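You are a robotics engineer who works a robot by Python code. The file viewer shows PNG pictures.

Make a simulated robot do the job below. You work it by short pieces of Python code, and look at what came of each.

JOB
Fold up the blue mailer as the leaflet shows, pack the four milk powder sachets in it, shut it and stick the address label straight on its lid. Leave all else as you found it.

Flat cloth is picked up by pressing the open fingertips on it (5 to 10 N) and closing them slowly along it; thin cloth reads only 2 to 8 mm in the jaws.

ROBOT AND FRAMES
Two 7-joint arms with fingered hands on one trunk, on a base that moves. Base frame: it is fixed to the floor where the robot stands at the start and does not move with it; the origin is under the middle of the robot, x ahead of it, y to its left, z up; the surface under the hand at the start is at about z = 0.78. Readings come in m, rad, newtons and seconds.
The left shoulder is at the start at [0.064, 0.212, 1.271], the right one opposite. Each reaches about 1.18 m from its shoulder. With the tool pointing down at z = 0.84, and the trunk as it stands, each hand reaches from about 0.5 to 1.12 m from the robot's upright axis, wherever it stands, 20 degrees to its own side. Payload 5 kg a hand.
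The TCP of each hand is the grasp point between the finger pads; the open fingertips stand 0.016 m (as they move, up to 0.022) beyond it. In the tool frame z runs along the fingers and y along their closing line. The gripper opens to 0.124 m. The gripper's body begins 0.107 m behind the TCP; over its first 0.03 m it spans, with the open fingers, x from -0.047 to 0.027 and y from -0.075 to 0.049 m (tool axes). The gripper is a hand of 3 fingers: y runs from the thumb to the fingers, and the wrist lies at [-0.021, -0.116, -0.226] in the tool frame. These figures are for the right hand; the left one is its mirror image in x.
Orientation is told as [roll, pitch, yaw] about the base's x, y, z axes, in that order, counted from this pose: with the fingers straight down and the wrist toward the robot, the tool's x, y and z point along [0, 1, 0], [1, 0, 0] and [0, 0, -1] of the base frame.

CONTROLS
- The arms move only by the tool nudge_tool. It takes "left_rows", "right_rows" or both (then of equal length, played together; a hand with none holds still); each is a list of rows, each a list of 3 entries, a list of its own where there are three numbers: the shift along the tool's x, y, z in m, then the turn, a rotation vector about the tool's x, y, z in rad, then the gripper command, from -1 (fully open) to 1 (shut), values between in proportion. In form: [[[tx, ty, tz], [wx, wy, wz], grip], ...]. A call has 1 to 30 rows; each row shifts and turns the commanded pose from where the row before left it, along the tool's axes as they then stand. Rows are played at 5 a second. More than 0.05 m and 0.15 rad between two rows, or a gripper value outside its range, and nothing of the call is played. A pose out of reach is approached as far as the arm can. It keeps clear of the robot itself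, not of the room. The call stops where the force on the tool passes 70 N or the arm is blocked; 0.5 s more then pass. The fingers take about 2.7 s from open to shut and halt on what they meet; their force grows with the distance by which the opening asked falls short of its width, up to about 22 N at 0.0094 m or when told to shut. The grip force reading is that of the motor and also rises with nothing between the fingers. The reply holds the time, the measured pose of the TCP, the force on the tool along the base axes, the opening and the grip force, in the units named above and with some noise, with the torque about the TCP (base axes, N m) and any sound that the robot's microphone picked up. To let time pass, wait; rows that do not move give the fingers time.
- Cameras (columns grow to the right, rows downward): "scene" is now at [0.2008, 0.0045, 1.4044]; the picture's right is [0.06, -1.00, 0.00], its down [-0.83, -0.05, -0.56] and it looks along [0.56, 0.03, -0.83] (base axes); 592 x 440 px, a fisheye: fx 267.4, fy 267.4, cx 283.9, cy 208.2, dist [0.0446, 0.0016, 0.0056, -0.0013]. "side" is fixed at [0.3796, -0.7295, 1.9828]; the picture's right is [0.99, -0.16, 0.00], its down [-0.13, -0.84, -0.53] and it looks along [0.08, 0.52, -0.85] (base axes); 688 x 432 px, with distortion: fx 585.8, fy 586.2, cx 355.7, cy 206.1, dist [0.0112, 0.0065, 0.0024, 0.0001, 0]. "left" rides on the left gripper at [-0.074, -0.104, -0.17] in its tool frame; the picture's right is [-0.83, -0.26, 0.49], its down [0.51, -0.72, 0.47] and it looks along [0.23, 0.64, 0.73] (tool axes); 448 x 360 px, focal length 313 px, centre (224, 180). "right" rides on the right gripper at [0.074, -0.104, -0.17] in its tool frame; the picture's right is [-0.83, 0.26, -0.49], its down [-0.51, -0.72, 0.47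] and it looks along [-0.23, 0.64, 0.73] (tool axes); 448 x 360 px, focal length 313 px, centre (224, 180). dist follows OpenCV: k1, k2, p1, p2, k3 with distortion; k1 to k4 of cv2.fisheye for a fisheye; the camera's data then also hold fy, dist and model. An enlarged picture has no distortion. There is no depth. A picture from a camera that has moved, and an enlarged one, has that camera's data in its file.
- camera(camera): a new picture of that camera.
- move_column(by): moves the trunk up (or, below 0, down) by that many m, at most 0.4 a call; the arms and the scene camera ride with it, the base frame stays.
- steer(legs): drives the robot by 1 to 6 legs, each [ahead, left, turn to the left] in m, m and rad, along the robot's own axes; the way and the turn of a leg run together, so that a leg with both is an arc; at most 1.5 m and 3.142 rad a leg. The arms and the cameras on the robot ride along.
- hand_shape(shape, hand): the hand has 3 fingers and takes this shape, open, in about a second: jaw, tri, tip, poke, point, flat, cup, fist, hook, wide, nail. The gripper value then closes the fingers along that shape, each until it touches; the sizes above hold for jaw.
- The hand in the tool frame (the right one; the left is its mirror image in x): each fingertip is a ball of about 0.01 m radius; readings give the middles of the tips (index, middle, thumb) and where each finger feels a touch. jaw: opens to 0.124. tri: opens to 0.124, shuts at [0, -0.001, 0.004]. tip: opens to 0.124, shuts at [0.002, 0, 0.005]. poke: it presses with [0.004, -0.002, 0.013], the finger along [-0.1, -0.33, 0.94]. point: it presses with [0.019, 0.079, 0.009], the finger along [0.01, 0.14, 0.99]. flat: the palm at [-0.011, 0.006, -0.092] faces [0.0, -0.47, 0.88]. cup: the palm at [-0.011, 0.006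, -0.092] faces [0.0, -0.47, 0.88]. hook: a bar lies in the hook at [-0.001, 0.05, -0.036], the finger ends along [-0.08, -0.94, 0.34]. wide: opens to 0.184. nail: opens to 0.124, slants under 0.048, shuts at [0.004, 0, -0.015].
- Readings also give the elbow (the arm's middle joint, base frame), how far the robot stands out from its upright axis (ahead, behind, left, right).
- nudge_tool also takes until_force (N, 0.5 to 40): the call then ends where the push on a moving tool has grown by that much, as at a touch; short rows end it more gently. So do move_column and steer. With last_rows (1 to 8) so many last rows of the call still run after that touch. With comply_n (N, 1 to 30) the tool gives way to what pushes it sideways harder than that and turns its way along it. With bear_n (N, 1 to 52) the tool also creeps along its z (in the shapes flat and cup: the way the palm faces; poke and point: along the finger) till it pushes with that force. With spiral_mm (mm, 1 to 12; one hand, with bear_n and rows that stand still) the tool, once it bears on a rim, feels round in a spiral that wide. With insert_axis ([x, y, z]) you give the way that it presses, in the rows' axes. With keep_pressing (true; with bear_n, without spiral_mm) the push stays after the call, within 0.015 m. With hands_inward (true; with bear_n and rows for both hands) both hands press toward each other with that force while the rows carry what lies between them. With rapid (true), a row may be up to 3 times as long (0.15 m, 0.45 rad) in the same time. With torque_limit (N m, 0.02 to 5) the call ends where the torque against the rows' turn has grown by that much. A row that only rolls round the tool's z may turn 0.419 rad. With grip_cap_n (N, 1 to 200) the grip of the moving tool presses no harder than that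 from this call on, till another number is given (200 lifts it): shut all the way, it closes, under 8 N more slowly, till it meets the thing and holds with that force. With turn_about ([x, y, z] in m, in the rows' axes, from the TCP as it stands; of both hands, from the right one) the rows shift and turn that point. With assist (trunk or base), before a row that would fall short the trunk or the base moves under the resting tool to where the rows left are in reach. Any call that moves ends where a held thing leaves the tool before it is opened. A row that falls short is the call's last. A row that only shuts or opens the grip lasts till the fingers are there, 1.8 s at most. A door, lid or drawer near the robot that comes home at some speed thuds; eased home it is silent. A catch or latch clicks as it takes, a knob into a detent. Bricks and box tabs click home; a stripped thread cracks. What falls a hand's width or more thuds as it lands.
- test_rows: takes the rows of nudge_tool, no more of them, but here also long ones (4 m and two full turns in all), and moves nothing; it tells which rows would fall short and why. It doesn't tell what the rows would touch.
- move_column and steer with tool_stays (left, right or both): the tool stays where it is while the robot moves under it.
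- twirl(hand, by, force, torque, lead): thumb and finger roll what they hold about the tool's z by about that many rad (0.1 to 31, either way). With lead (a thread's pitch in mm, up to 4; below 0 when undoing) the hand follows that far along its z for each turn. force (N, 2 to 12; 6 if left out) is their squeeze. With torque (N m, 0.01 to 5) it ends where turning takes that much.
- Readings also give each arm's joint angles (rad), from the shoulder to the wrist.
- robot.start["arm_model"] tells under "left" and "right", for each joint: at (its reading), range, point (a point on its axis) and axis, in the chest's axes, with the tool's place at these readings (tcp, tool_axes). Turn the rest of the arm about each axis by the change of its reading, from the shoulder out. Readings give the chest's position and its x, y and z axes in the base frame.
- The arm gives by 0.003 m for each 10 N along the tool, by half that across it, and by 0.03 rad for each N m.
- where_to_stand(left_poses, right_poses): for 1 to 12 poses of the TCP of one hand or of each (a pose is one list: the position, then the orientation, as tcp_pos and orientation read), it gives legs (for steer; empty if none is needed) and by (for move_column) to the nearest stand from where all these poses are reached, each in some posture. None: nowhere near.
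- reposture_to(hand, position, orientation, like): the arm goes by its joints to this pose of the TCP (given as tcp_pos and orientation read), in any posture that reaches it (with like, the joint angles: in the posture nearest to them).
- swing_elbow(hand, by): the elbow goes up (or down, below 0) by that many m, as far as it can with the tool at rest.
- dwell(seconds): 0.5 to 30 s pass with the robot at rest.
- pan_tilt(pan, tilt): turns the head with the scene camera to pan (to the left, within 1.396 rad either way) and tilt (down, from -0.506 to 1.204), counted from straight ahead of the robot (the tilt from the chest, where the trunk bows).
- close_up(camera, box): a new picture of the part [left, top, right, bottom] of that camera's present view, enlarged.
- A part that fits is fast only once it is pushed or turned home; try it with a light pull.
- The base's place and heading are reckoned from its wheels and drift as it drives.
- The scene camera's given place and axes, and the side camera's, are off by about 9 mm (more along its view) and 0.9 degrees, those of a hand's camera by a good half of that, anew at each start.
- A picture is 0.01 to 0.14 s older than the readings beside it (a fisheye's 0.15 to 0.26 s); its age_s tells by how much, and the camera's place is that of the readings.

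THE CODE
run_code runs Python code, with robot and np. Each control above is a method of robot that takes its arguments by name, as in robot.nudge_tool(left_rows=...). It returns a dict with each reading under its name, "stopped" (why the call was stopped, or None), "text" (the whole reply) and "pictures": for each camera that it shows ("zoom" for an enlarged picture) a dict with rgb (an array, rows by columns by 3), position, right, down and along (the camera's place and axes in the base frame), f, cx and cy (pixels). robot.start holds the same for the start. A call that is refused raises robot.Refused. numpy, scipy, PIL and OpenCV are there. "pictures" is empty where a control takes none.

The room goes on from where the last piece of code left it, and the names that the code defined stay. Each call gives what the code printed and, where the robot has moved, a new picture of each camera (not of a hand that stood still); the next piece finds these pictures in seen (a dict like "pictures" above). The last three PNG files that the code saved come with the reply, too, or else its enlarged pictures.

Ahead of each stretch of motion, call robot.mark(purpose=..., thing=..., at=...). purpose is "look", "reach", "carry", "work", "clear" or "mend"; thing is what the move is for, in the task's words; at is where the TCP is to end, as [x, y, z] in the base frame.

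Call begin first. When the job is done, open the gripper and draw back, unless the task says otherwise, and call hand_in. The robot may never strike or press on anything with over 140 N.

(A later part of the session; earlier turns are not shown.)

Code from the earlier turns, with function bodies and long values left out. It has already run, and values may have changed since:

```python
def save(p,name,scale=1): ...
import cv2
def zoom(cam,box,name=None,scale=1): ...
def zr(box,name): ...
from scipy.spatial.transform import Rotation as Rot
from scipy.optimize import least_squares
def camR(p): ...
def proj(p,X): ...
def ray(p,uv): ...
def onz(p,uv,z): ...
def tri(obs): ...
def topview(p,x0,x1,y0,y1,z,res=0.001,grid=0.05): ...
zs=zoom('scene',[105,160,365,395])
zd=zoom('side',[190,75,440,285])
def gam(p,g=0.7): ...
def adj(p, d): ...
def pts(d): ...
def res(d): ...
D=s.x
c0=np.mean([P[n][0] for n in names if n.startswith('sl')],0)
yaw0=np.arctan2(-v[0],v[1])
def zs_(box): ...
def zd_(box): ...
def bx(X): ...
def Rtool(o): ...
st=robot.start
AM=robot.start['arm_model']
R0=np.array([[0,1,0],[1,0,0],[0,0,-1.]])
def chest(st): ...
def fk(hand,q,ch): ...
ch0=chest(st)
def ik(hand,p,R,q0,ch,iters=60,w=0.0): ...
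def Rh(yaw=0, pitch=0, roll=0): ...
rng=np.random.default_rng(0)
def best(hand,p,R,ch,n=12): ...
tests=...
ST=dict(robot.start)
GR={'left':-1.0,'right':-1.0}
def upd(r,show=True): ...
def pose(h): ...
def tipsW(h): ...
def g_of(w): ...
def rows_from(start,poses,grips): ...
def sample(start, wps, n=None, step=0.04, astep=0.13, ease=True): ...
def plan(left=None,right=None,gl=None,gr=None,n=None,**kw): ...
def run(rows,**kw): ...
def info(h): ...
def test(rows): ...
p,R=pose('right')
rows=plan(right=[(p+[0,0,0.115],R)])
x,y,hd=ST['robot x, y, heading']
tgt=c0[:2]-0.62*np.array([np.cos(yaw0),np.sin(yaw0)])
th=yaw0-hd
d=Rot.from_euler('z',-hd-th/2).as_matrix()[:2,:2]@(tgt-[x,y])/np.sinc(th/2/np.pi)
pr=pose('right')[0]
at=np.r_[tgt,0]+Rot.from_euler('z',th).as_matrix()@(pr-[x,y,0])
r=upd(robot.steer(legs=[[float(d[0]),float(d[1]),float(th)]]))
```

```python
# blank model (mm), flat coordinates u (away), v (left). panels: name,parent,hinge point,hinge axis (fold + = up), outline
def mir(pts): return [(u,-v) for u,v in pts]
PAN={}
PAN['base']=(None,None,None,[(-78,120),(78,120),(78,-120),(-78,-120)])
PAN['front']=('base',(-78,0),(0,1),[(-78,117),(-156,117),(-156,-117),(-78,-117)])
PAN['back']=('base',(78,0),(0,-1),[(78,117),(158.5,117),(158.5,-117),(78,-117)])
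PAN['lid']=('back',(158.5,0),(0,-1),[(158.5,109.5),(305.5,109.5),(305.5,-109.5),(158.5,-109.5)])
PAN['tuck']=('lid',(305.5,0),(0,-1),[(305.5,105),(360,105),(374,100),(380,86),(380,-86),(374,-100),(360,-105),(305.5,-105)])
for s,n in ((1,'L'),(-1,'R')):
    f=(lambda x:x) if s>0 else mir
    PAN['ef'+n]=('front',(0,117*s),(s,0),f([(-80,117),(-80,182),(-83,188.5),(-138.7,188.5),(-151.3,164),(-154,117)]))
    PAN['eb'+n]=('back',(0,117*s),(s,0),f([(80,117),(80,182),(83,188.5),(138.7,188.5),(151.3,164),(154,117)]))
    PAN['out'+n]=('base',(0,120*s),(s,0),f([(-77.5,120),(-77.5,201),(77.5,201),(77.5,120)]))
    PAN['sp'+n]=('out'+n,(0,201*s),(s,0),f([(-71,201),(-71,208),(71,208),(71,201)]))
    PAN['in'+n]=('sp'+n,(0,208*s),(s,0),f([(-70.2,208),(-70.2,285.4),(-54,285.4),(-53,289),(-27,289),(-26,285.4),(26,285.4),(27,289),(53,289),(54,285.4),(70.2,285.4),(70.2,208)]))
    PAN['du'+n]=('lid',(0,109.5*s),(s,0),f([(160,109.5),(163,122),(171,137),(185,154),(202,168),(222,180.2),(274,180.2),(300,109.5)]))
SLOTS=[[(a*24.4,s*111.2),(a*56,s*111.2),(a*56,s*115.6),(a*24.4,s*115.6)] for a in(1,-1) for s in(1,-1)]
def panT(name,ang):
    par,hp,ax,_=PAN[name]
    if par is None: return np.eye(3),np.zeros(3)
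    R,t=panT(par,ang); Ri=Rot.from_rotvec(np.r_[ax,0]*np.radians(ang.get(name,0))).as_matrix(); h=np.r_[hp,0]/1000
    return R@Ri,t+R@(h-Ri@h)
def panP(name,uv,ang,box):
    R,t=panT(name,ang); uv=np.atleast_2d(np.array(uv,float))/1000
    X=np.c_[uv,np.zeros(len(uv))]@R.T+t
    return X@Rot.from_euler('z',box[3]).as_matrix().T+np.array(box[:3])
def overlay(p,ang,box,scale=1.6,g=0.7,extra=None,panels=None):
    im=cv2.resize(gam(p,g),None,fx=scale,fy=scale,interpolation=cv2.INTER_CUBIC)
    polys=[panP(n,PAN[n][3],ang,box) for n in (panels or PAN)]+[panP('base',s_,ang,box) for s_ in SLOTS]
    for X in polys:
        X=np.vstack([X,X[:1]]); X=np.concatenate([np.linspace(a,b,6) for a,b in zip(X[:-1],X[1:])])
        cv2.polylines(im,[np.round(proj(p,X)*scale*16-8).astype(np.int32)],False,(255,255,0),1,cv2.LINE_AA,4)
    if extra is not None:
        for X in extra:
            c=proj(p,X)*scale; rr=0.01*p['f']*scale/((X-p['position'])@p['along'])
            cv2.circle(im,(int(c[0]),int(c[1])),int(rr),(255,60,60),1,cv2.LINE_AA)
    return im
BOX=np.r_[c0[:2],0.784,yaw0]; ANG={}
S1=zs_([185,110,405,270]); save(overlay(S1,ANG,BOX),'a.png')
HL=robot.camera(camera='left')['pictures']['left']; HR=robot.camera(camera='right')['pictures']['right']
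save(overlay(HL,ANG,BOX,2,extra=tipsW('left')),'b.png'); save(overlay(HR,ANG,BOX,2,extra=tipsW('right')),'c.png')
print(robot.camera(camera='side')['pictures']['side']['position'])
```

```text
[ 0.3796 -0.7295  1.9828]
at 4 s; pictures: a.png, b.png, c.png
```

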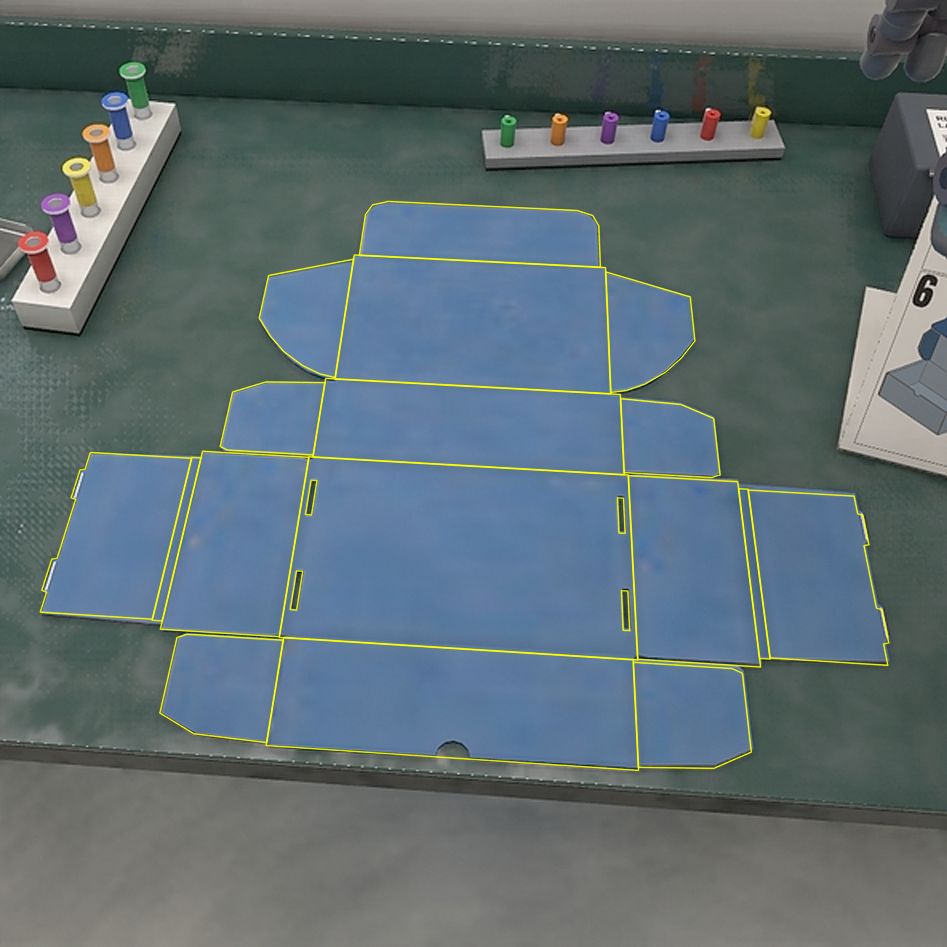

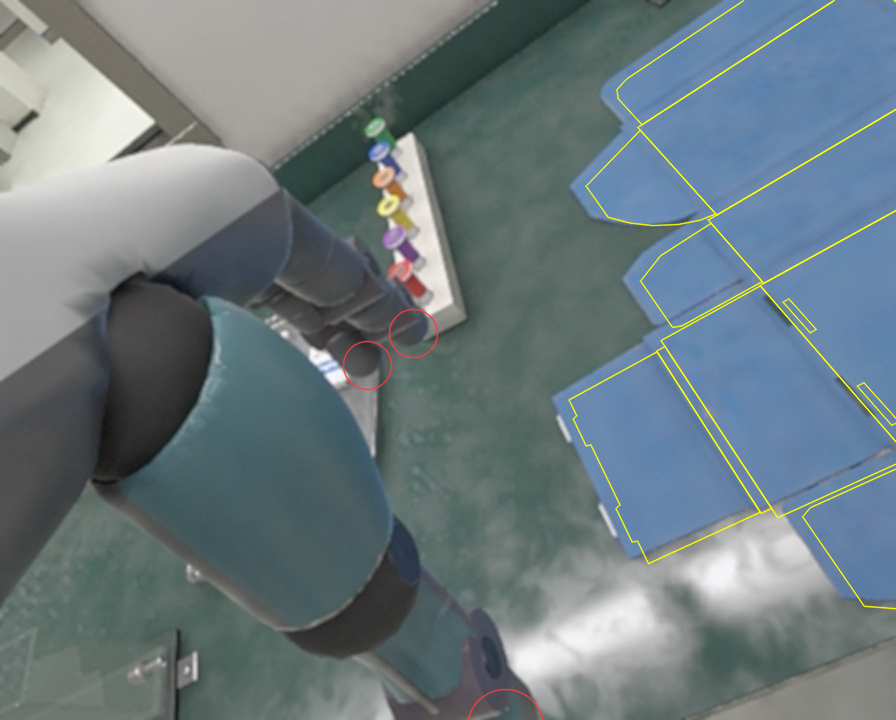

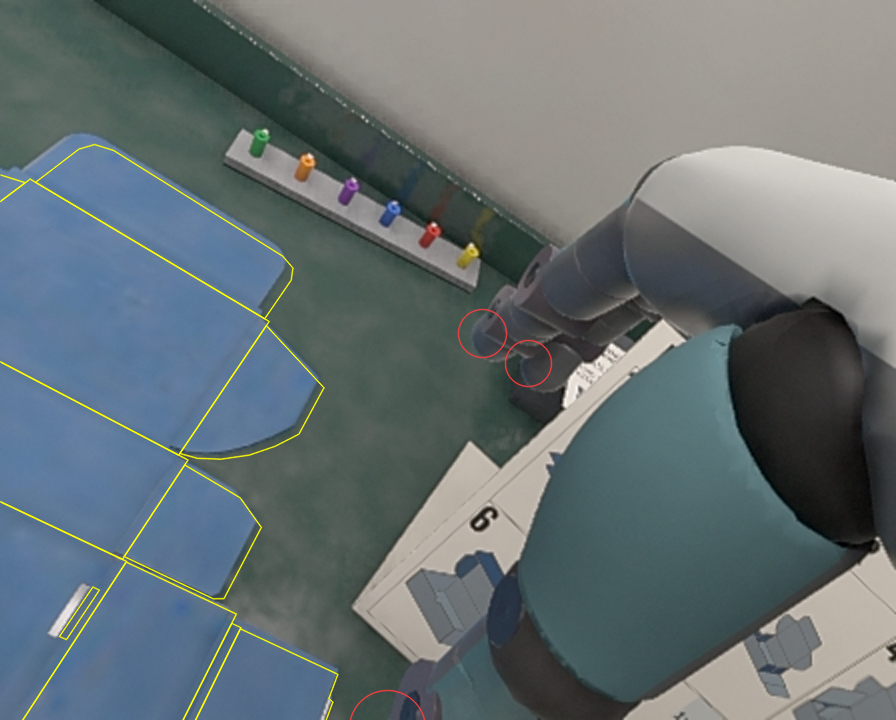

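```python
def zoom_at(cam,X,half,ref=None):
    ref=ref or robot.camera(camera=cam)['pictures'][cam]
    c=proj(ref,X); H,W=ref['rgb'].shape[:2]
    b=[max(0,c[0]-half),max(0,c[1]-half),min(W,c[0]+half),min(H,c[1]+half)]
    return zoom(cam,b)
def crop_marks(p,Xs,half=60,scale=3,g=0.6):
    out=[]
    for X in Xs:
        c=proj(p,X); M=np.array([[scale,0,-(c[0]-half)*scale+ (scale-1)/2],[0,scale,-(c[1]-half)*scale+(scale-1)/2]])
        im=cv2.warpAffine(gam(p,g),M,(2*half*scale,2*half*scale),flags=cv2.INTER_CUBIC)
        rr=0.01*p['f']*scale/((X-p['position'])@p['along'])
        cv2.circle(im,(half*scale,half*scale),int(rr),(255,255,0),1,cv2.LINE_AA); cv2.circle(im,(half*scale,half*scale),1,(255,255,0),-1)
        out.append(im)
    return out
tl,tr=tipsW('left'),tipsW('right')
F1=zoom_at('scene',tl.mean(0),50); F2=zoom_at('scene',tr.mean(0),50); F3=zoom_at('side',tl.mean(0),55); F4=zoom_at('side',tr.mean(0),55)
F5=zoom_at('left',tl[:2].mean(0),60); F6=zoom_at('right',tr[:2].mean(0),60)
save(np.vstack([np.hstack(crop_marks(F1,tl)),np.hstack(crop_marks(F2,tr))]),'a.png')
save(np.vstack([np.hstack(crop_marks(F3,tl)),np.hstack(crop_marks(F4,tr))]),'b.png')
save(np.vstack([np.hstack(crop_marks(F5,tl[:2],90,2)),np.hstack(crop_marks(F6,tr[:2],90,2))]),'c.png')
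```

```text
at 4 s; pictures: a.png, b.png, c.png
```

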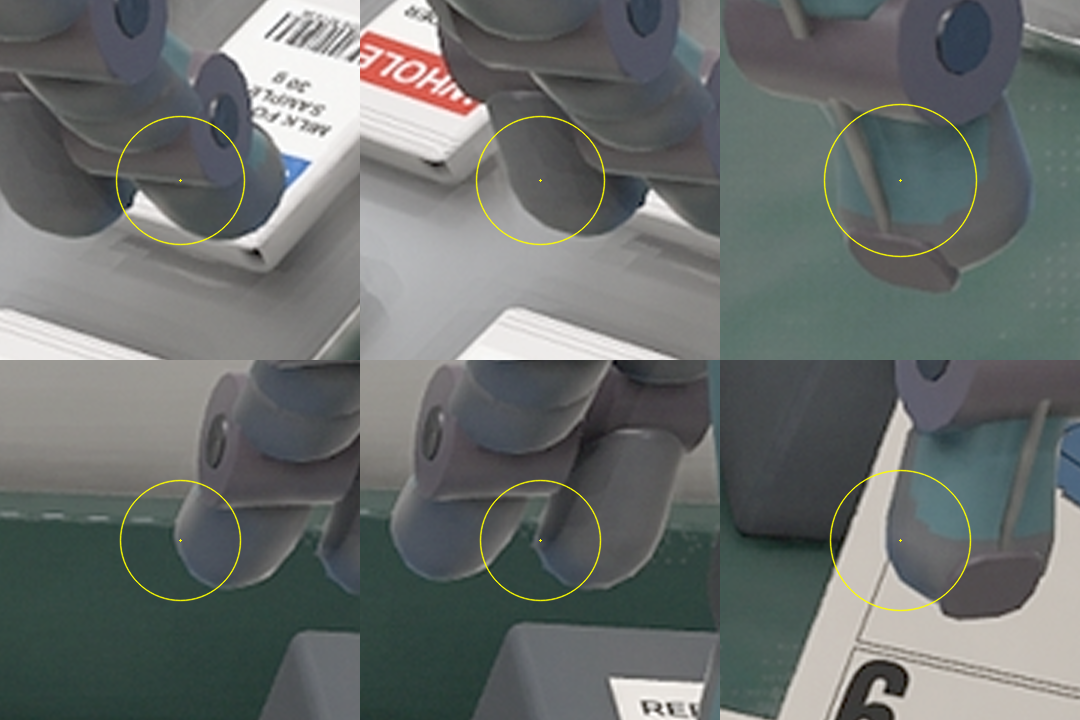

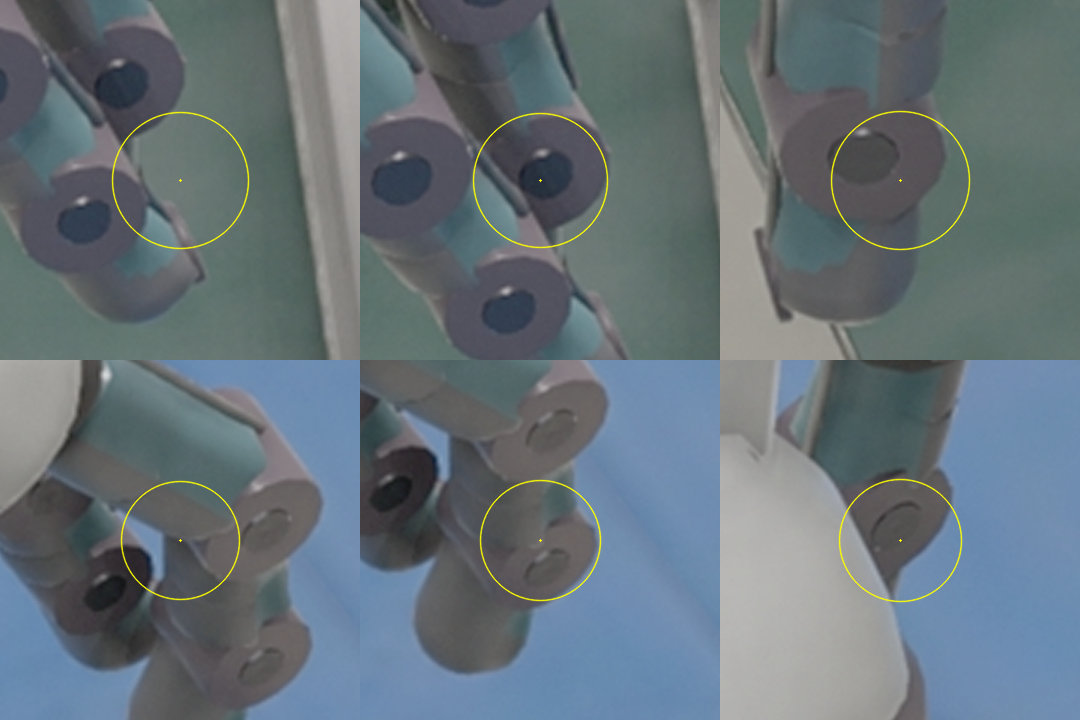

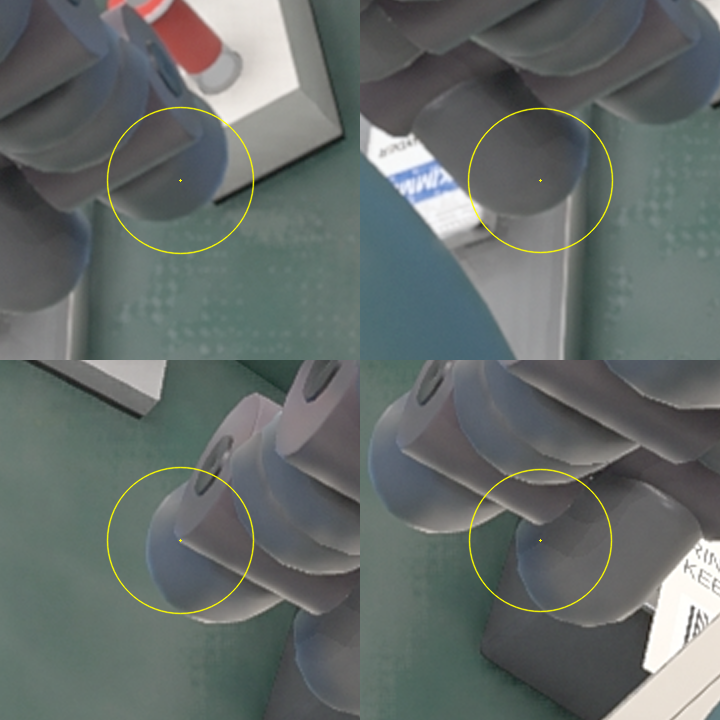

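```python
from scipy import ndimage as ndi
def unadj(p,d):
    q=dict(p); R=camR(p)@Rot.from_rotvec(d[3:]).as_matrix().T; q['position']=p['position']-R@d[:3]
    q['right'],q['down'],q['along']=R[:,0],R[:,1],R[:,2]; return q
FOBS=[]  # cam, pic(raw), X, uv, sigma, epoch
def fob(cam,p,X,off,sc,sig=1.5,ep=1): FOBS.append((cam,p,X.copy(),proj(p,X)+np.array(off)/sc,sig,ep))
fob('scene',F1,tl[0],(40,-5),3); fob('scene',F1,tl[1],(38,-8),3); fob('scene',F1,tl[2],(38,5),3,4)
fob('scene',F2,tr[0],(55,-12),3); fob('scene',F2,tr[1],(58,-12),3); fob('scene',F2,tr[2],(72,-8),3,4)
fob('side',F3,tl[0],(-52,77),3); fob('side',F3,tl[2],(-54,74),3); fob('side',F4,tr[0],(-75,70),3); fob('side',F4,tr[1],(-68,76),3)
fob('left',F5,tl[0],(-22,-30),2,3); fob('left',F5,tl[1],(-23,-35),2,3); fob('right',F6,tr[0],(38,12),2,3); fob('right',F6,tr[1],(48,15),2,3)
def sdf(p):
    im=cv2.GaussianBlur(p['rgb'].astype(np.float32),(0,0),0.8); b=(im[...,2]-im[...,1])/(im.sum(-1)+10)+ (im[...,2]-im[...,0])/(im.sum(-1)+10)*0.3
    up=cv2.resize(b,None,fx=2,fy=2,interpolation=cv2.INTER_CUBIC); hi=np.median(up[up>0.12]); m=up>(hi+0.01)/2
    m=ndi.binary_opening(m,iterations=2)
    return (ndi.distance_transform_edt(~m)-ndi.distance_transform_edt(m)+np.where(m,0.5,-0.5))/2
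def seg(a,b,n): return [tuple(x) for x in np.linspace(a,b,n+2)[1:-1]]
E=seg((380,80),(380,-80),8)+seg((-156,110),(-156,20),4)+seg((-156,-110),(-156,-20),4)
for s in (1,-1):
    e=seg((310,105),(358,105),3)+seg((300,109.5),(274,180.2),4)+seg((274,180.2),(222,180.2),4)+seg((138.7,188.5),(85,188.5),4)+seg((70.2,212),(70.2,285.4),4)+seg((-70.2,212),(-70.2,285.4),4)+seg((-22,285.4),(22,285.4),4)+seg((-138.7,188.5),(-85,188.5),4)+seg((-138.7,188.5),(-151.3,164),2)
    E+=e if s>0 else mir(e)
E=np.array(E)
HLz=zoom('left',[268,0,448,310]); HRz=zoom('right',[0,55,190,360]); D1=zoom('side',[190,75,440,285]); L0=robot.start['pictures']['left']
EOBS=[('scene',zs,0),('side',zd,0),('left',L0,0),('scene',unadj(S1,D[:6]),1),('left',HLz,1),('right',HRz,1),('side',D1,0)]
EOBS=[(c,p,ep,sdf(p)) for c,p,ep in EOBS]
ci={'scene':0,'side':6,'left':12,'right':18}
def odo(X,x):  # true(start frame) -> present odometric frame
    return (X-[-0.24,-0.07,0])@Rot.from_euler('z',x[30]).as_matrix().T+[-0.24+x[28],-0.07+x[29],0]
def odo_inv(X,x): return (X-[-0.24+x[28],-0.07+x[29],0])@Rot.from_euler('z',x[30]).as_matrix()+[-0.24,-0.07,0]
def edge_res(x,c,p,ep,sd):
    X=panP('base',E*x[31],{},x[24:28]); X=odo(X,x) if ep else X
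    uv=proj(adj(p,x[ci[c]:ci[c]+6]),X); H,W=p['rgb'].shape[:2]
    ins=(uv[:,0]>6)&(uv[:,0]<W-6)&(uv[:,1]>6)&(uv[:,1]<H-6)
    return ndi.map_coordinates(sd,[uv[:,1]*2-0.5,uv[:,0]*2-0.5],order=1,mode='nearest'),ins
def resall(x,masks):
    r=[]
    for (c,p,ep,sd),m in zip(EOBS,masks): r+=list(edge_res(x,c,p,ep,sd)[0][m]/1.0)
    for c,p,X,uv,sig,ep in FOBS:
        Xc=odo_inv(X,x) if c=='side' else X
        r+=list((proj(adj(p,x[ci[c]:ci[c]+6]),Xc)-uv)/sig)
    r+=list(x[:24]/np.array([.005,.005,.008,.009,.009,.009]*2+[.003,.003,.005,.006,.006,.006]*2))
    r+=[x[28]/.004,x[29]/.004,x[30]/.006,(x[31]-1)/.02,(x[26]-.782)/.005]
    return np.array(r)
x=np.r_[D,np.zeros(12),BOX,0,0,0,1.]
for thr in (16,8,3,2):
    masks=[]
    for c,p,ep,sd in EOBS:
        d_,ins=edge_res(x,c,p,ep,sd); masks.append(ins&(np.abs(d_)<thr))
    s=least_squares(resall,x,args=(masks,),loss='soft_l1',x_scale=0.001,diff_step=None); x=s.x
    print(thr,[int(m.sum()) for m in masks],[round(float(np.std(edge_res(x,*o)[0][m])),2) for o,m in zip(EOBS,masks)])
print(x[:24].reshape(4,6)); print(x[24:])
for c,p,X,uv,sig,ep in FOBS: print(c,np.round(proj(adj(p,x[ci[c]:ci[c]+6]),odo_inv(X,x) if c=='side' else X)-uv,1),end='; ')
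XC=x.copy()
```

```text
16 [82, 67, 26, 82, 38, 30, 65] [0.65, 1.43, 1.76, 0.78, 0.76, 0.34, 1.31]
8 [82, 66, 27, 82, 38, 30, 64] [0.65, 0.54, 1.72, 0.77, 0.77, 0.34, 0.77]
3 [82, 66, 24, 82, 38, 30, 63] [0.65, 0.55, 0.47, 0.77, 0.75, 0.34, 0.58]
2 [81, 65, 24, 80, 38, 30, 62] [0.62, 0.51, 0.47, 0.71, 0.76, 0.34, 0.54]
[[-0.0071 -0.0006  0.0026 -0.0016 -0.0007 -0.0007]
 [ 0.0058  0.0012 -0.0006  0.0099  0.006  -0.0081]
 [ 0.002   0.0051  0.0032  0.0017  0.0015  0.0054]
 [-0.0053 -0.0017  0.0088  0.0016  0.0031  0.0045]]
[ 0.3395  0.1507  0.7828  0.347   0.0002 -0.0009  0.0044  1.0089]
scene [ 0.2 -0.8]; scene [0.6 0.2]; scene [ 2.4 -2.8]; scene [-0.1  0.6]; scene [-0.8  0.6]; scene [-2.7  0.4]; side [-0.8 -1. ]; side [-2.  -4.5]; side [3.  1.9]; side [0.1 0.1]; left [ 1.3 -2.6]; left [1.3 1.3]; right [0.1 0.2]; right [-2.9 -0.2];
at 4 s; pictures: 052_zoom.png, 053_zoom.png, 054_zoom.png
```

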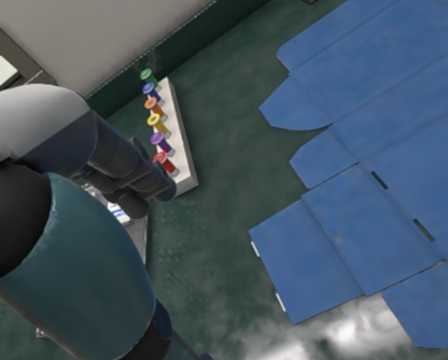

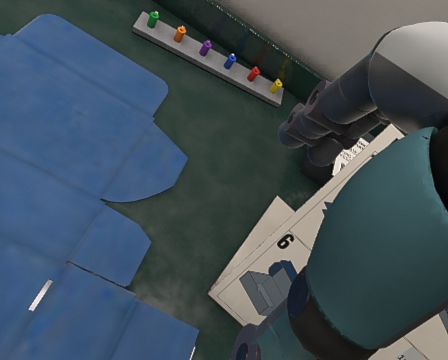

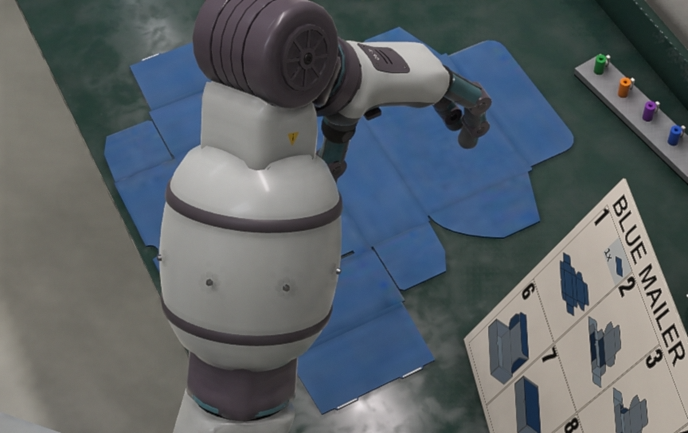

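```python
SC=XC[31]
for n_ in PAN:
    par,hp,ax,o=PAN[n_]; PAN[n_]=(par,None if hp is None else tuple(np.array(hp)*SC),ax,[tuple(np.array(a)*SC) for a in o])
SLOTS=[[tuple(np.array(a)*SC) for a in s_] for s_ in SLOTS]
BOX=np.r_[odo(XC[24:27],XC),XC[27]+XC[30]]; print(BOX)
def fix(cam,p):
    q=adj(p,XC[ci[cam]:ci[cam]+6])
    if cam=='side':
        Rz=Rot.from_euler('z',XC[30]).as_matrix(); q['position']=odo(q['position'],XC)
        for a in('right','down','along'): q[a]=Rz@q[a]
    return q
def pic(cam): return fix(cam,robot.camera(camera=cam)['pictures'][cam])
def look(cam,X,half):
    ref=pic(cam); c=proj(ref,X); H,W_=ref['rgb'].shape[:2]; hx,hy=(half,half) if np.isscalar(half) else half
    return fix(cam,zoom(cam,[max(0,c[0]-hx),max(0,c[1]-hy),min(W_,c[0]+hx),min(H,c[1]+hy)]))
WO=np.r_[BOX[:2],0.781]; WY=BOX[3]; RW=Rot.from_euler('z',WY).as_matrix()
def Wp(u,v,w): return WO+RW@np.array([u,v,w])
def toW(X): return (np.asarray(X)-WO)@RW
def WR(yaw=0,pitch=0,roll=0): return RW@Rh(yaw,pitch,roll)
def at_tip(X,R,tip): return (X-R@np.asarray(tip),R)
def mark(purpose,thing,p): robot.mark(purpose=purpose,thing=thing,at=[float(v) for v in p])
mark('reach','blue mailer',Wp(0,0.2,0))
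r=upd(robot.hand_shape(shape='flat',hand='left')); print(r['left_fingertips'],r['left_width'])
mark('reach','blue mailer front wall',Wp(-0.15,-0.04,0))
r=upd(robot.hand_shape(shape='nail',hand='right')); print(r['right_fingertips'],r['right_width'])
print(toW(pose('left')[0]),toW(pose('right')[0]))
```

```text
[0.3388 0.1523 0.7828 0.3514]
t=4.8 stopped: None []
[[-0.016, 0.115, -0.0252], [0.0154, 0.1286, -0.0223], [-0.0567, 0.0646, -0.0553]] 0.0002
t=5.7 stopped: None []
[[0.0011, 0.0667, 0.0042], [-0.0126, -0.0027, -0.051], [0.0003, -0.0723, 0.0029]] 0.1191
[-0.105   0.2963  0.2644] [ 0.0592 -0.2167  0.3048]
at 6 s; pictures: scene, right, left, side
```

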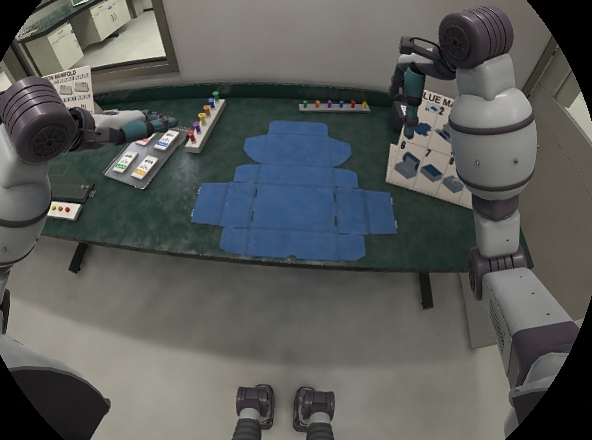

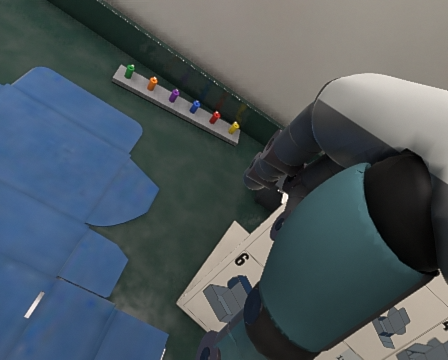

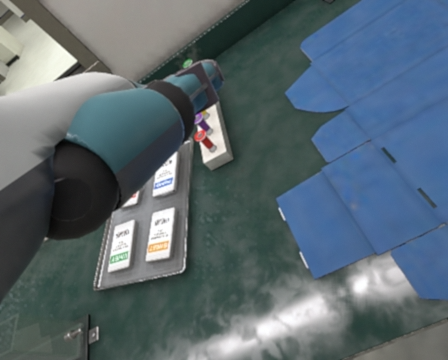

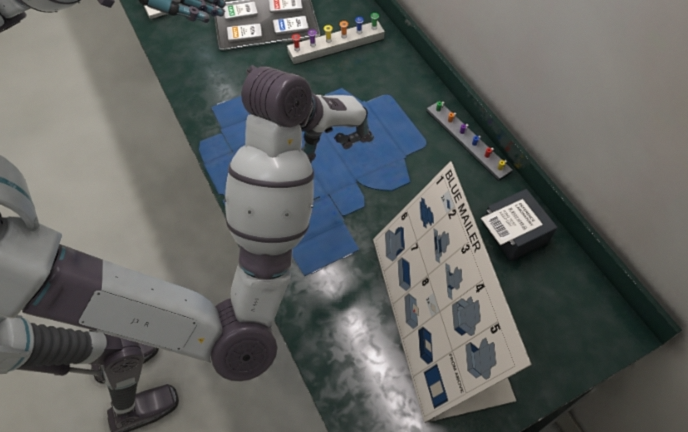

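```python
FLATL=np.array(ST['left_fingertips'][1])
Lh=at_tip(Wp(0.015,0.06,0.024),WR(-90,0,0),FLATL)
Rhov=(Wp(-0.135,-0.05,0.035),WR(0,15,0))
pl,Rl=pose('left')
mid=((pl+Lh[0])/2+[0,0,0.02],WR(-55))
rows=plan(left=[mid,Lh],right=[Rhov],gr=g_of(0.04)); print(len(rows['left_rows']))
test(rows)
```

```text
14
every row is in reach
left fingertips at the last pose, as now bent (base frame): [[0.298, 0.219, 0.807], [0.332, 0.215, 0.804], [0.249, 0.251, 0.838]]
right fingertips at the last pose, as now bent (base frame): [[0.292, 0.083, 0.829], [0.219, 0.041, 0.864], [0.165, 0.035, 0.795]]
at 6 s; pictures: scene, side
```

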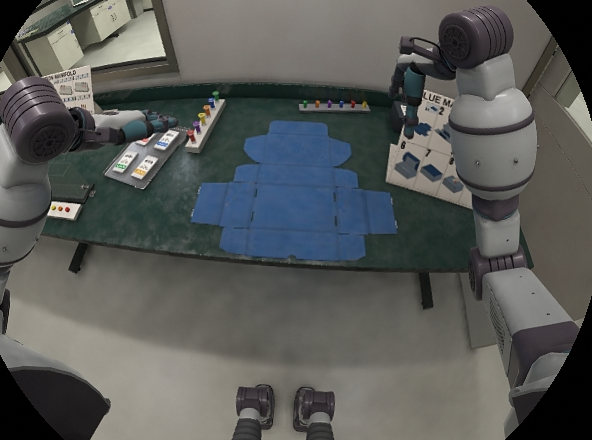

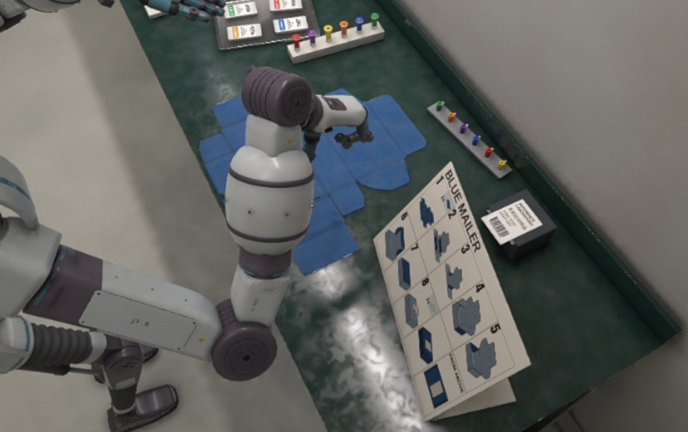

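```python
mark('reach','blue mailer',Rhov[0])
run(rows)
print(toW(tipsW('left')),toW(tipsW('right')),ST['right_fingertips'])
mark('work','hold the blue mailer down',Lh[0]-[0,0,0.012])
p,R=pose('left')
r=run(plan(left=[(p-[0,0,0.02],R)],n=4,ease=False),until_force=2.5)
print(toW(tipsW('left')),ST['left_fingertips'])
print(r['text'])
```

```text
t=9.0 stopped: None ["left joints allow a turn about the tool's z of: [2.443, -3.316]", "right joints allow a turn about the tool's z of: [1.745, -5.585]"]
  left p [0.2736 0.3347 0.7829] o [ -0.1   0.2 -70. ] F [-0.5, 0.3, -0.4] T [-0.01, -0.04, 0.02] w 0.0002 gf 0.1 elb [-0.1797, 0.5009, 0.9494] q [0.887, 0.719, -0.555, 1.737, 1.398, -1.419, -1.038]
  right p [0.2294 0.0585 0.8157] o [ -0.1 -15.2  20.1] F [-0.6, 0.4, -0.3] T [-0.02, 0.0, 0.0] w 0.0403 gf 0.1 elb [0.0359, -0.4329, 0.8529] q [0.534, 0.55, -0.902, 2.412, -0.349, -1.532, 0.995]
[[-0.0147  0.0744  0.0316]
 [ 0.0157  0.0623  0.0248]
 [-0.0493  0.1246  0.059 ]] [[-0.1095 -0.0459  0.0573]
 [-0.1538 -0.0634  0.0886]
 [-0.1693 -0.049   0.0427]] [[0.0045, 0.0305, -0.0152], [-0.0131, -0.0041, -0.0569], [0.0014, -0.031, -0.0167]]
t=10.5 stopped: stopped in row 4 (left hand): the force on the tool changed by as much as was asked; the commanded pose now lies on the row's line, as far along as the tool got ["left joints allow a turn about the tool's z of: [2.443, -3.491]", "stopped in row 4 (left hand): the force on the tool changed by as much as was asked; the commanded pose now lies on the row's line, as far along as the tool got"]
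  left p [0.2737 0.3337 0.7677] o [ -0.1  -0.1 -69.9] F [0.1, 1.5, 1.2] T [-0.19, -0.1, 0.02] w 0.0002 gf 0.0 elb [-0.1873, 0.4962, 0.9486] q [0.873, 0.714, -0.559, 1.717, 1.393, -1.4, -1.059]
[[-0.0149  0.0736  0.0171]
 [ 0.0156  0.0614  0.0104]
 [-0.0495  0.1239  0.0442]] [[-0.0162, 0.1192, -0.0301], [0.0143, 0.1313, -0.0235], [-0.0509, 0.0689, -0.0573]]
clock: 10.5
left_tcp_pos: [0.2737, 0.3337, 0.7677]
left_orientation: [-0.002, -0.002, -1.22]
left_ft_force: [0.1, 1.5, 1.2]
left_wrist_torque: [-0.19, -0.1, 0.02]
left_width: 0.0002
left_finger_force: 0.0
left_shape: flat
left_fingertips: [[-0.0162, 0.1192, -0.0301], [0.0143, 0.1313, -0.0235], [-0.0509, 0.0689, -0.0573]]
left_touch: [-, [0.0154, 0.1313, -0.0158], -]
left_joint angles: [0.873, 0.714, -0.559, 1.717, 1.393, -1.4, -1.059]
left_elbow: [-0.1873, 0.4962, 0.9486]
right_tcp_pos: [0.2293, 0.0581, 0.8156]
right_orientation: [-0.002, -0.263, 0.351]
right_ft_force: [-0.1, -0.3, -0.4]
right_wrist_torque: [-0.01, 0.0, 0.0]
right_width: 0.0403
right_finger_force: 0.0
right_shape: nail
right_fingertips: [[0.0045, 0.0305, -0.0152], [-0.0131, -0.0041, -0.0569], [0.0014, -0.031, -0.0167]]
right_joint angles: [0.534, 0.55, -0.901, 2.412, -0.346, -1.532, 0.995]
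right_elbow: [0.0318, -0.4353, 0.8561]
left joints allow a turn about the tool's z of: [2.443, -3.491]
trunk travel left (down, up): [-0.463, 0.1]
robot x, y, heading: [-0.2445, -0.0713, 0.36]
stands out: [0.704, 0.26, 0.607, 0.529]
chest position: [-0.2004, -0.0554, 1.2789]
chest axes: [[0.8537, 0.3193, -0.4114], [-0.3503, 0.9366, 0.0], [0.3853, 0.1441, 0.9115]]
head pan, tilt: [0.058, 0.979]
stopped in row 4 (left hand): the force on the tool changed by as much as was asked; the commanded pose now lies on the row's line, as far along as the tool got
at 10 s; pictures: scene, right, left, side
```

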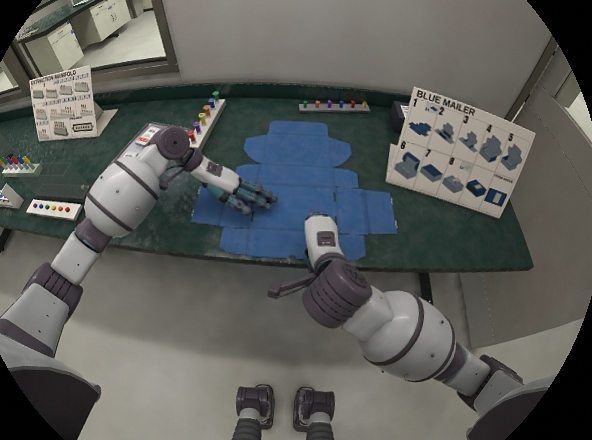

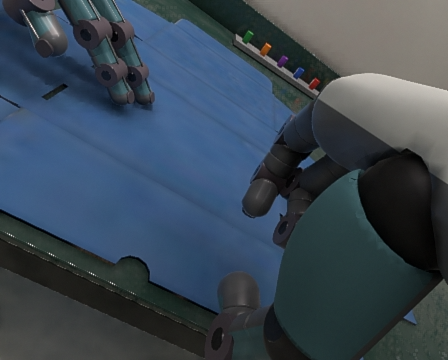

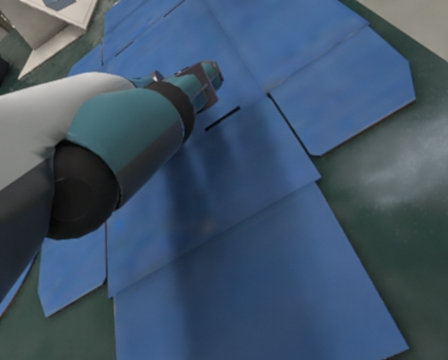

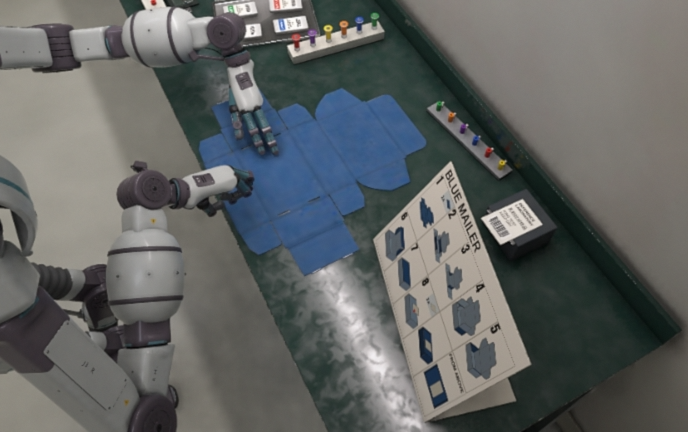

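```python
tr=tipsW('right')
a=look('right',(tr[0]+tr[2])/2,(95,95)); save(overlay(a,ANG,BOX,2.2,0.55,extra=tr),'a.png')
b=look('side',(tr[0]+tr[2])/2,(35,30)); save(overlay(b,ANG,BOX,1.5,0.55,extra=tr),'b.png')
tl=tipsW('left'); c=look('right',tl[1],(60,50)); save(overlay(c,ANG,BOX,2,0.55,extra=tl),'c.png')
```

```text
at 10 s; pictures: a.png, b.png, c.png
```

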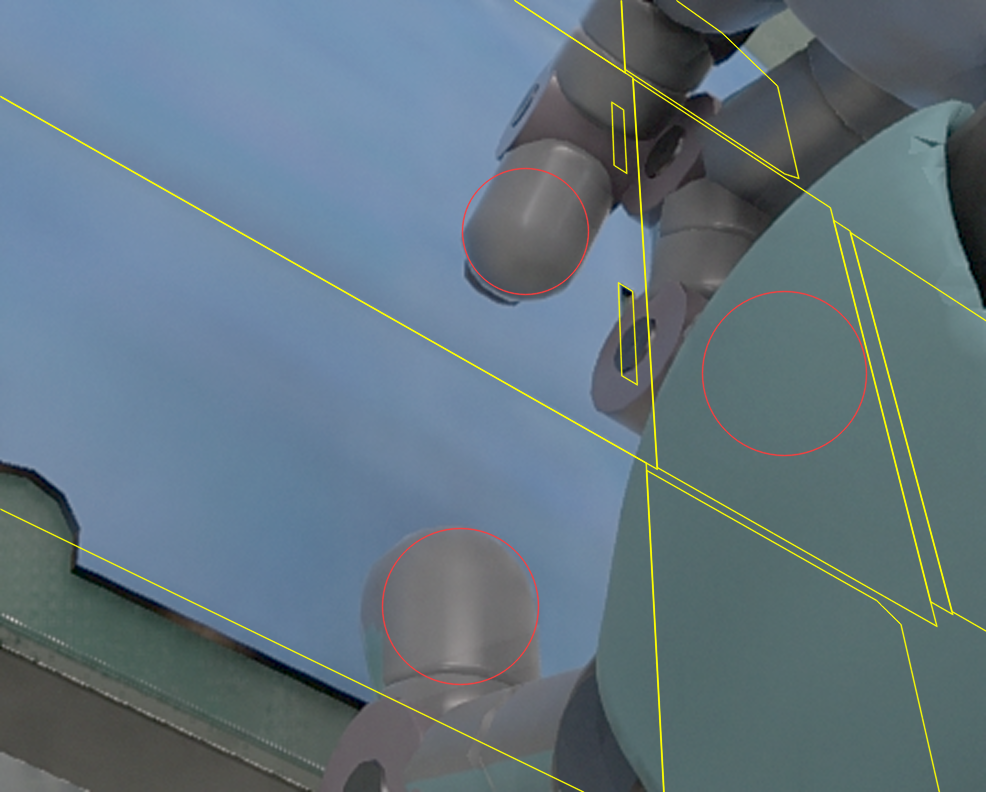

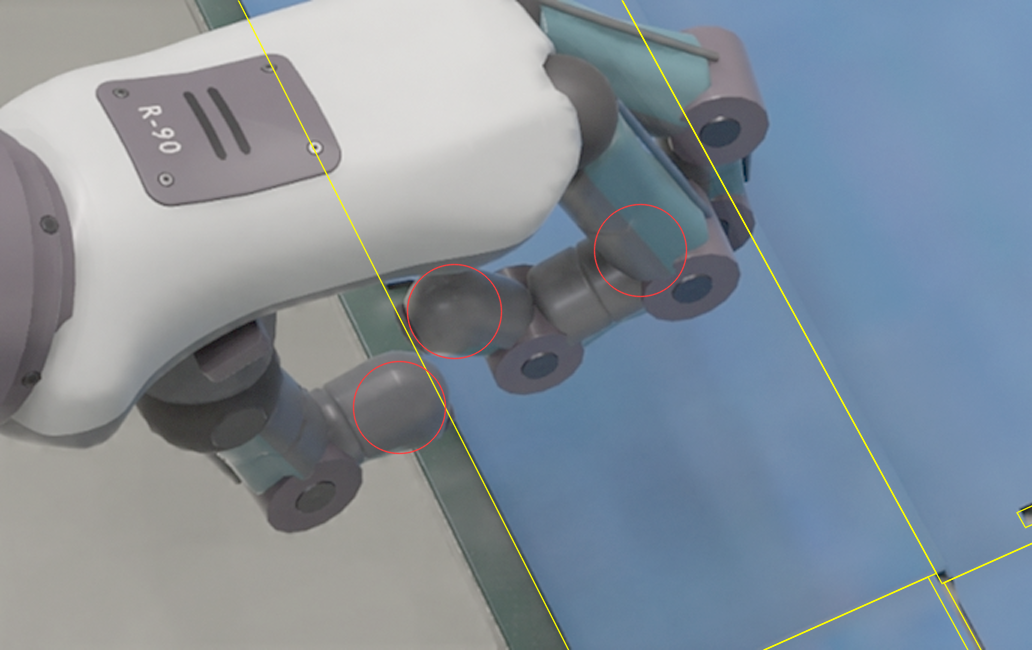

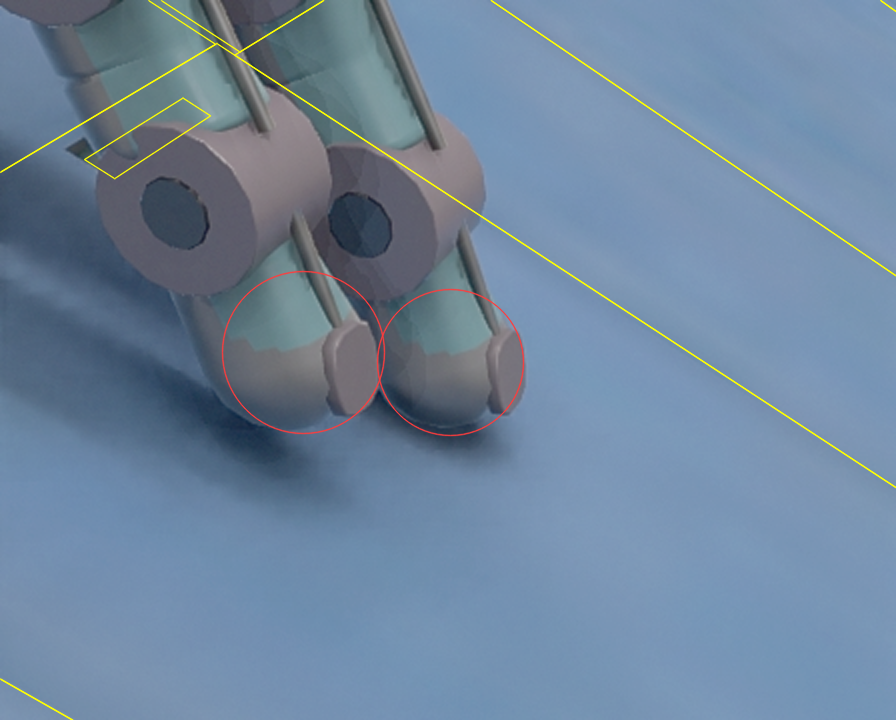

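```python
def in_tool_plane(p,uv,h,xplane):
    pp,R=pose(h); o=R.T@(p['position']-pp); d=R.T@ray(p,uv); return o+d*(xplane-o[0])/d[0]
print('thumb IP outer',in_tool_plane(b,np.array((315,495))/1.5,'right',0.0014-0.012))
print('thumb IP inner',in_tool_plane(a,np.array((365,777))/2.2,'right',0.0014+0.012))
print('thumb MCP outer',in_tool_plane(b,np.array((238,428))/1.5,'right',0.0014-0.015))
print('index DIP inner',in_tool_plane(a,np.array((523,103))/2.2,'right',0.0045+0.0105))
print('index DIP outer',in_tool_plane(b,np.array((724,225))/1.5,'right',0.0045-0.0105))
print('index PIP outer',in_tool_plane(b,np.array((720,131))/1.5,'right',0.007-0.0115))
print('index nail edge',in_tool_plane(a,np.array((486,295))/2.2,'right',0.0045))
print('middle DIP',in_tool_plane(b,np.array((540,365))/1.5,'right',-0.013-0.0105))
print('middle PIP',in_tool_plane(b,np.array((692,288))/1.5,'right',-0.014-0.0115))
print('middle MCP',in_tool_plane(b,np.array((575,112))/1.5,'right',-0.02))
print(ST['right_fingertips'])
for uv in [(75,570),(360,705)]: print('edge',toW(onz(a,np.array(uv)/2.2,0.783)))
for uv in [(0,617),(330,765)]: print('bench edge',toW(onz(a,np.array(uv)/2.2,0.781)))
e=look('right',Wp(-0.157,-0.01,0),(40,32)); save(gam(e,0.5),'a.png',2)
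```

```text
thumb IP outer [-0.0106 -0.0544 -0.0226]
thumb IP inner [ 0.0134 -0.0578 -0.0272]
thumb MCP outer [-0.0136 -0.0543 -0.0624]
index DIP inner [ 0.015   0.0452 -0.0247]
index DIP outer [-0.006   0.0499 -0.022 ]
index PIP outer [-0.0045  0.062  -0.05  ]
index nail edge [ 0.0045  0.0219 -0.0071]
middle DIP [-0.0235  0.0037 -0.0386]
middle PIP [-0.0255  0.0393 -0.0363]
middle MCP [-0.02    0.0441 -0.1035]
[[0.0045, 0.0305, -0.0152], [-0.0131, -0.0041, -0.0569], [0.0014, -0.031, -0.0167]]
edge [-0.1612 -0.0098  0.002 ]
edge [-0.1609 -0.0583  0.002 ]
bench edge [-0.1712 -0.0028  0.    ]
bench edge [-0.1705 -0.0559  0.    ]
at 10 s; pictures: a.png
```

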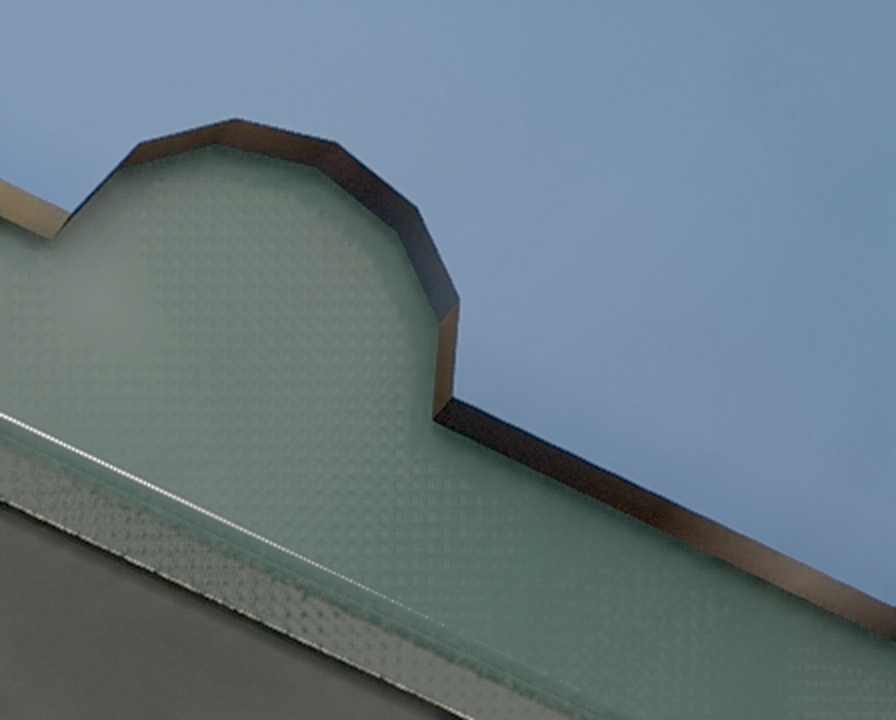

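```python
ZR=lambda h,n=2,g=None:[[[0,0,0],[0,0,0],GR[h] if g is None else g]]*n
r=run({'left_rows':ZR('left',3)},bear_n=7,keep_pressing=True)
print(toW(tipsW('left')))
TH=np.array(ST['right_fingertips'][2])
R1=WR(0,6,0)
mark('reach','blue mailer front wall',at_tip(Wp(-0.172,-0.045,0.012),R1,TH)[0])
run(plan(right=[at_tip(Wp(-0.172,-0.045,0.020),R1,TH)],n=2,ease=False))
r=run(plan(right=[at_tip(Wp(-0.172,-0.045,0.006),R1,TH)],n=4,ease=False),until_force=2)
print(toW(tipsW('right')),ST['right_fingertips'],ST.get('right_touch')); info('left')
e=look('right',tipsW('right')[2],(70,55)); save(gam(e,0.5),'a.png',2)
e=look('side',tipsW('right')[2],(22,18)); save(gam(e,0.5),'b.png',1.3)
```

```text
t=11.5 stopped: None ["left joints allow a turn about the tool's z of: [2.443, -3.491]"]
  left p [0.2735 0.335  0.7646] o [ -0.1  -0.5 -69.8] F [-0.1, -0.3, 3.2] T [-0.43, -0.23, 0.02] w 0.0002 gf 0.1 elb [-0.1867, 0.4925, 0.9442] q [0.867, 0.714, -0.555, 1.714, 1.398, -1.396, -1.07]
[[-0.0144  0.075   0.0147]
 [ 0.0171  0.0617  0.0107]
 [-0.0491  0.1255  0.0415]]
t=12.3 stopped: None ["right joints allow a turn about the tool's z of: [1.571, -5.411]"]
  right p [0.2245 0.0614 0.7892] o [ 0.2 -6.4 20. ] F [0.2, 0.2, 0.9] T [-0.01, -0.04, 0.02] w 0.0403 gf 0.0 elb [0.0377, -0.42, 0.8466] q [0.55, 0.515, -0.859, 2.36, -0.19, -1.59, 0.958]
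t=13.8 stopped: stopped in row 4 (right hand): the force on the tool changed by as much as was asked; the commanded pose now lies on the row's line, as far along as the tool got ["right joints allow a turn about the tool's z of: [1.571, -5.411]", "stopped in row 4 (right hand): the force on the tool changed by as much as was asked; the commanded pose now lies on the row's line, as far along as the tool got"]
  right p [0.2239 0.0608 0.7763] o [ 0.1 -5.8 20. ] F [-0.3, -0.6, 2.2] T [-0.03, 0.0, 0.02] w 0.0403 gf 0.1 elb [0.0355, -0.422, 0.8496] q [0.539, 0.517, -0.857, 2.34, -0.188, -1.569, 0.962]
[[-0.1105 -0.042   0.0135]
 [-0.1492 -0.0596  0.0515]
 [-0.1714 -0.0431  0.0098]] [[0.0045, 0.0305, -0.0152], [-0.0131, -0.0041, -0.0569], [0.0032, -0.0304, -0.0176]] [None, None, [0.0011, -0.029, -0.0061]]
  left p [0.2739 0.3368 0.7627] o [  0.2  -1.4 -69.9] F [0.8, -1.8, 6.7] T [-0.67, -0.32, -0.03] w 0.0002 gf 0.1 elb [-0.1875, 0.4939, 0.9473] q [0.859, 0.714, -0.546, 1.707, 1.41, -1.386, -1.089]
at 14 s; pictures: scene, right, left, side, a.png, b.png
```

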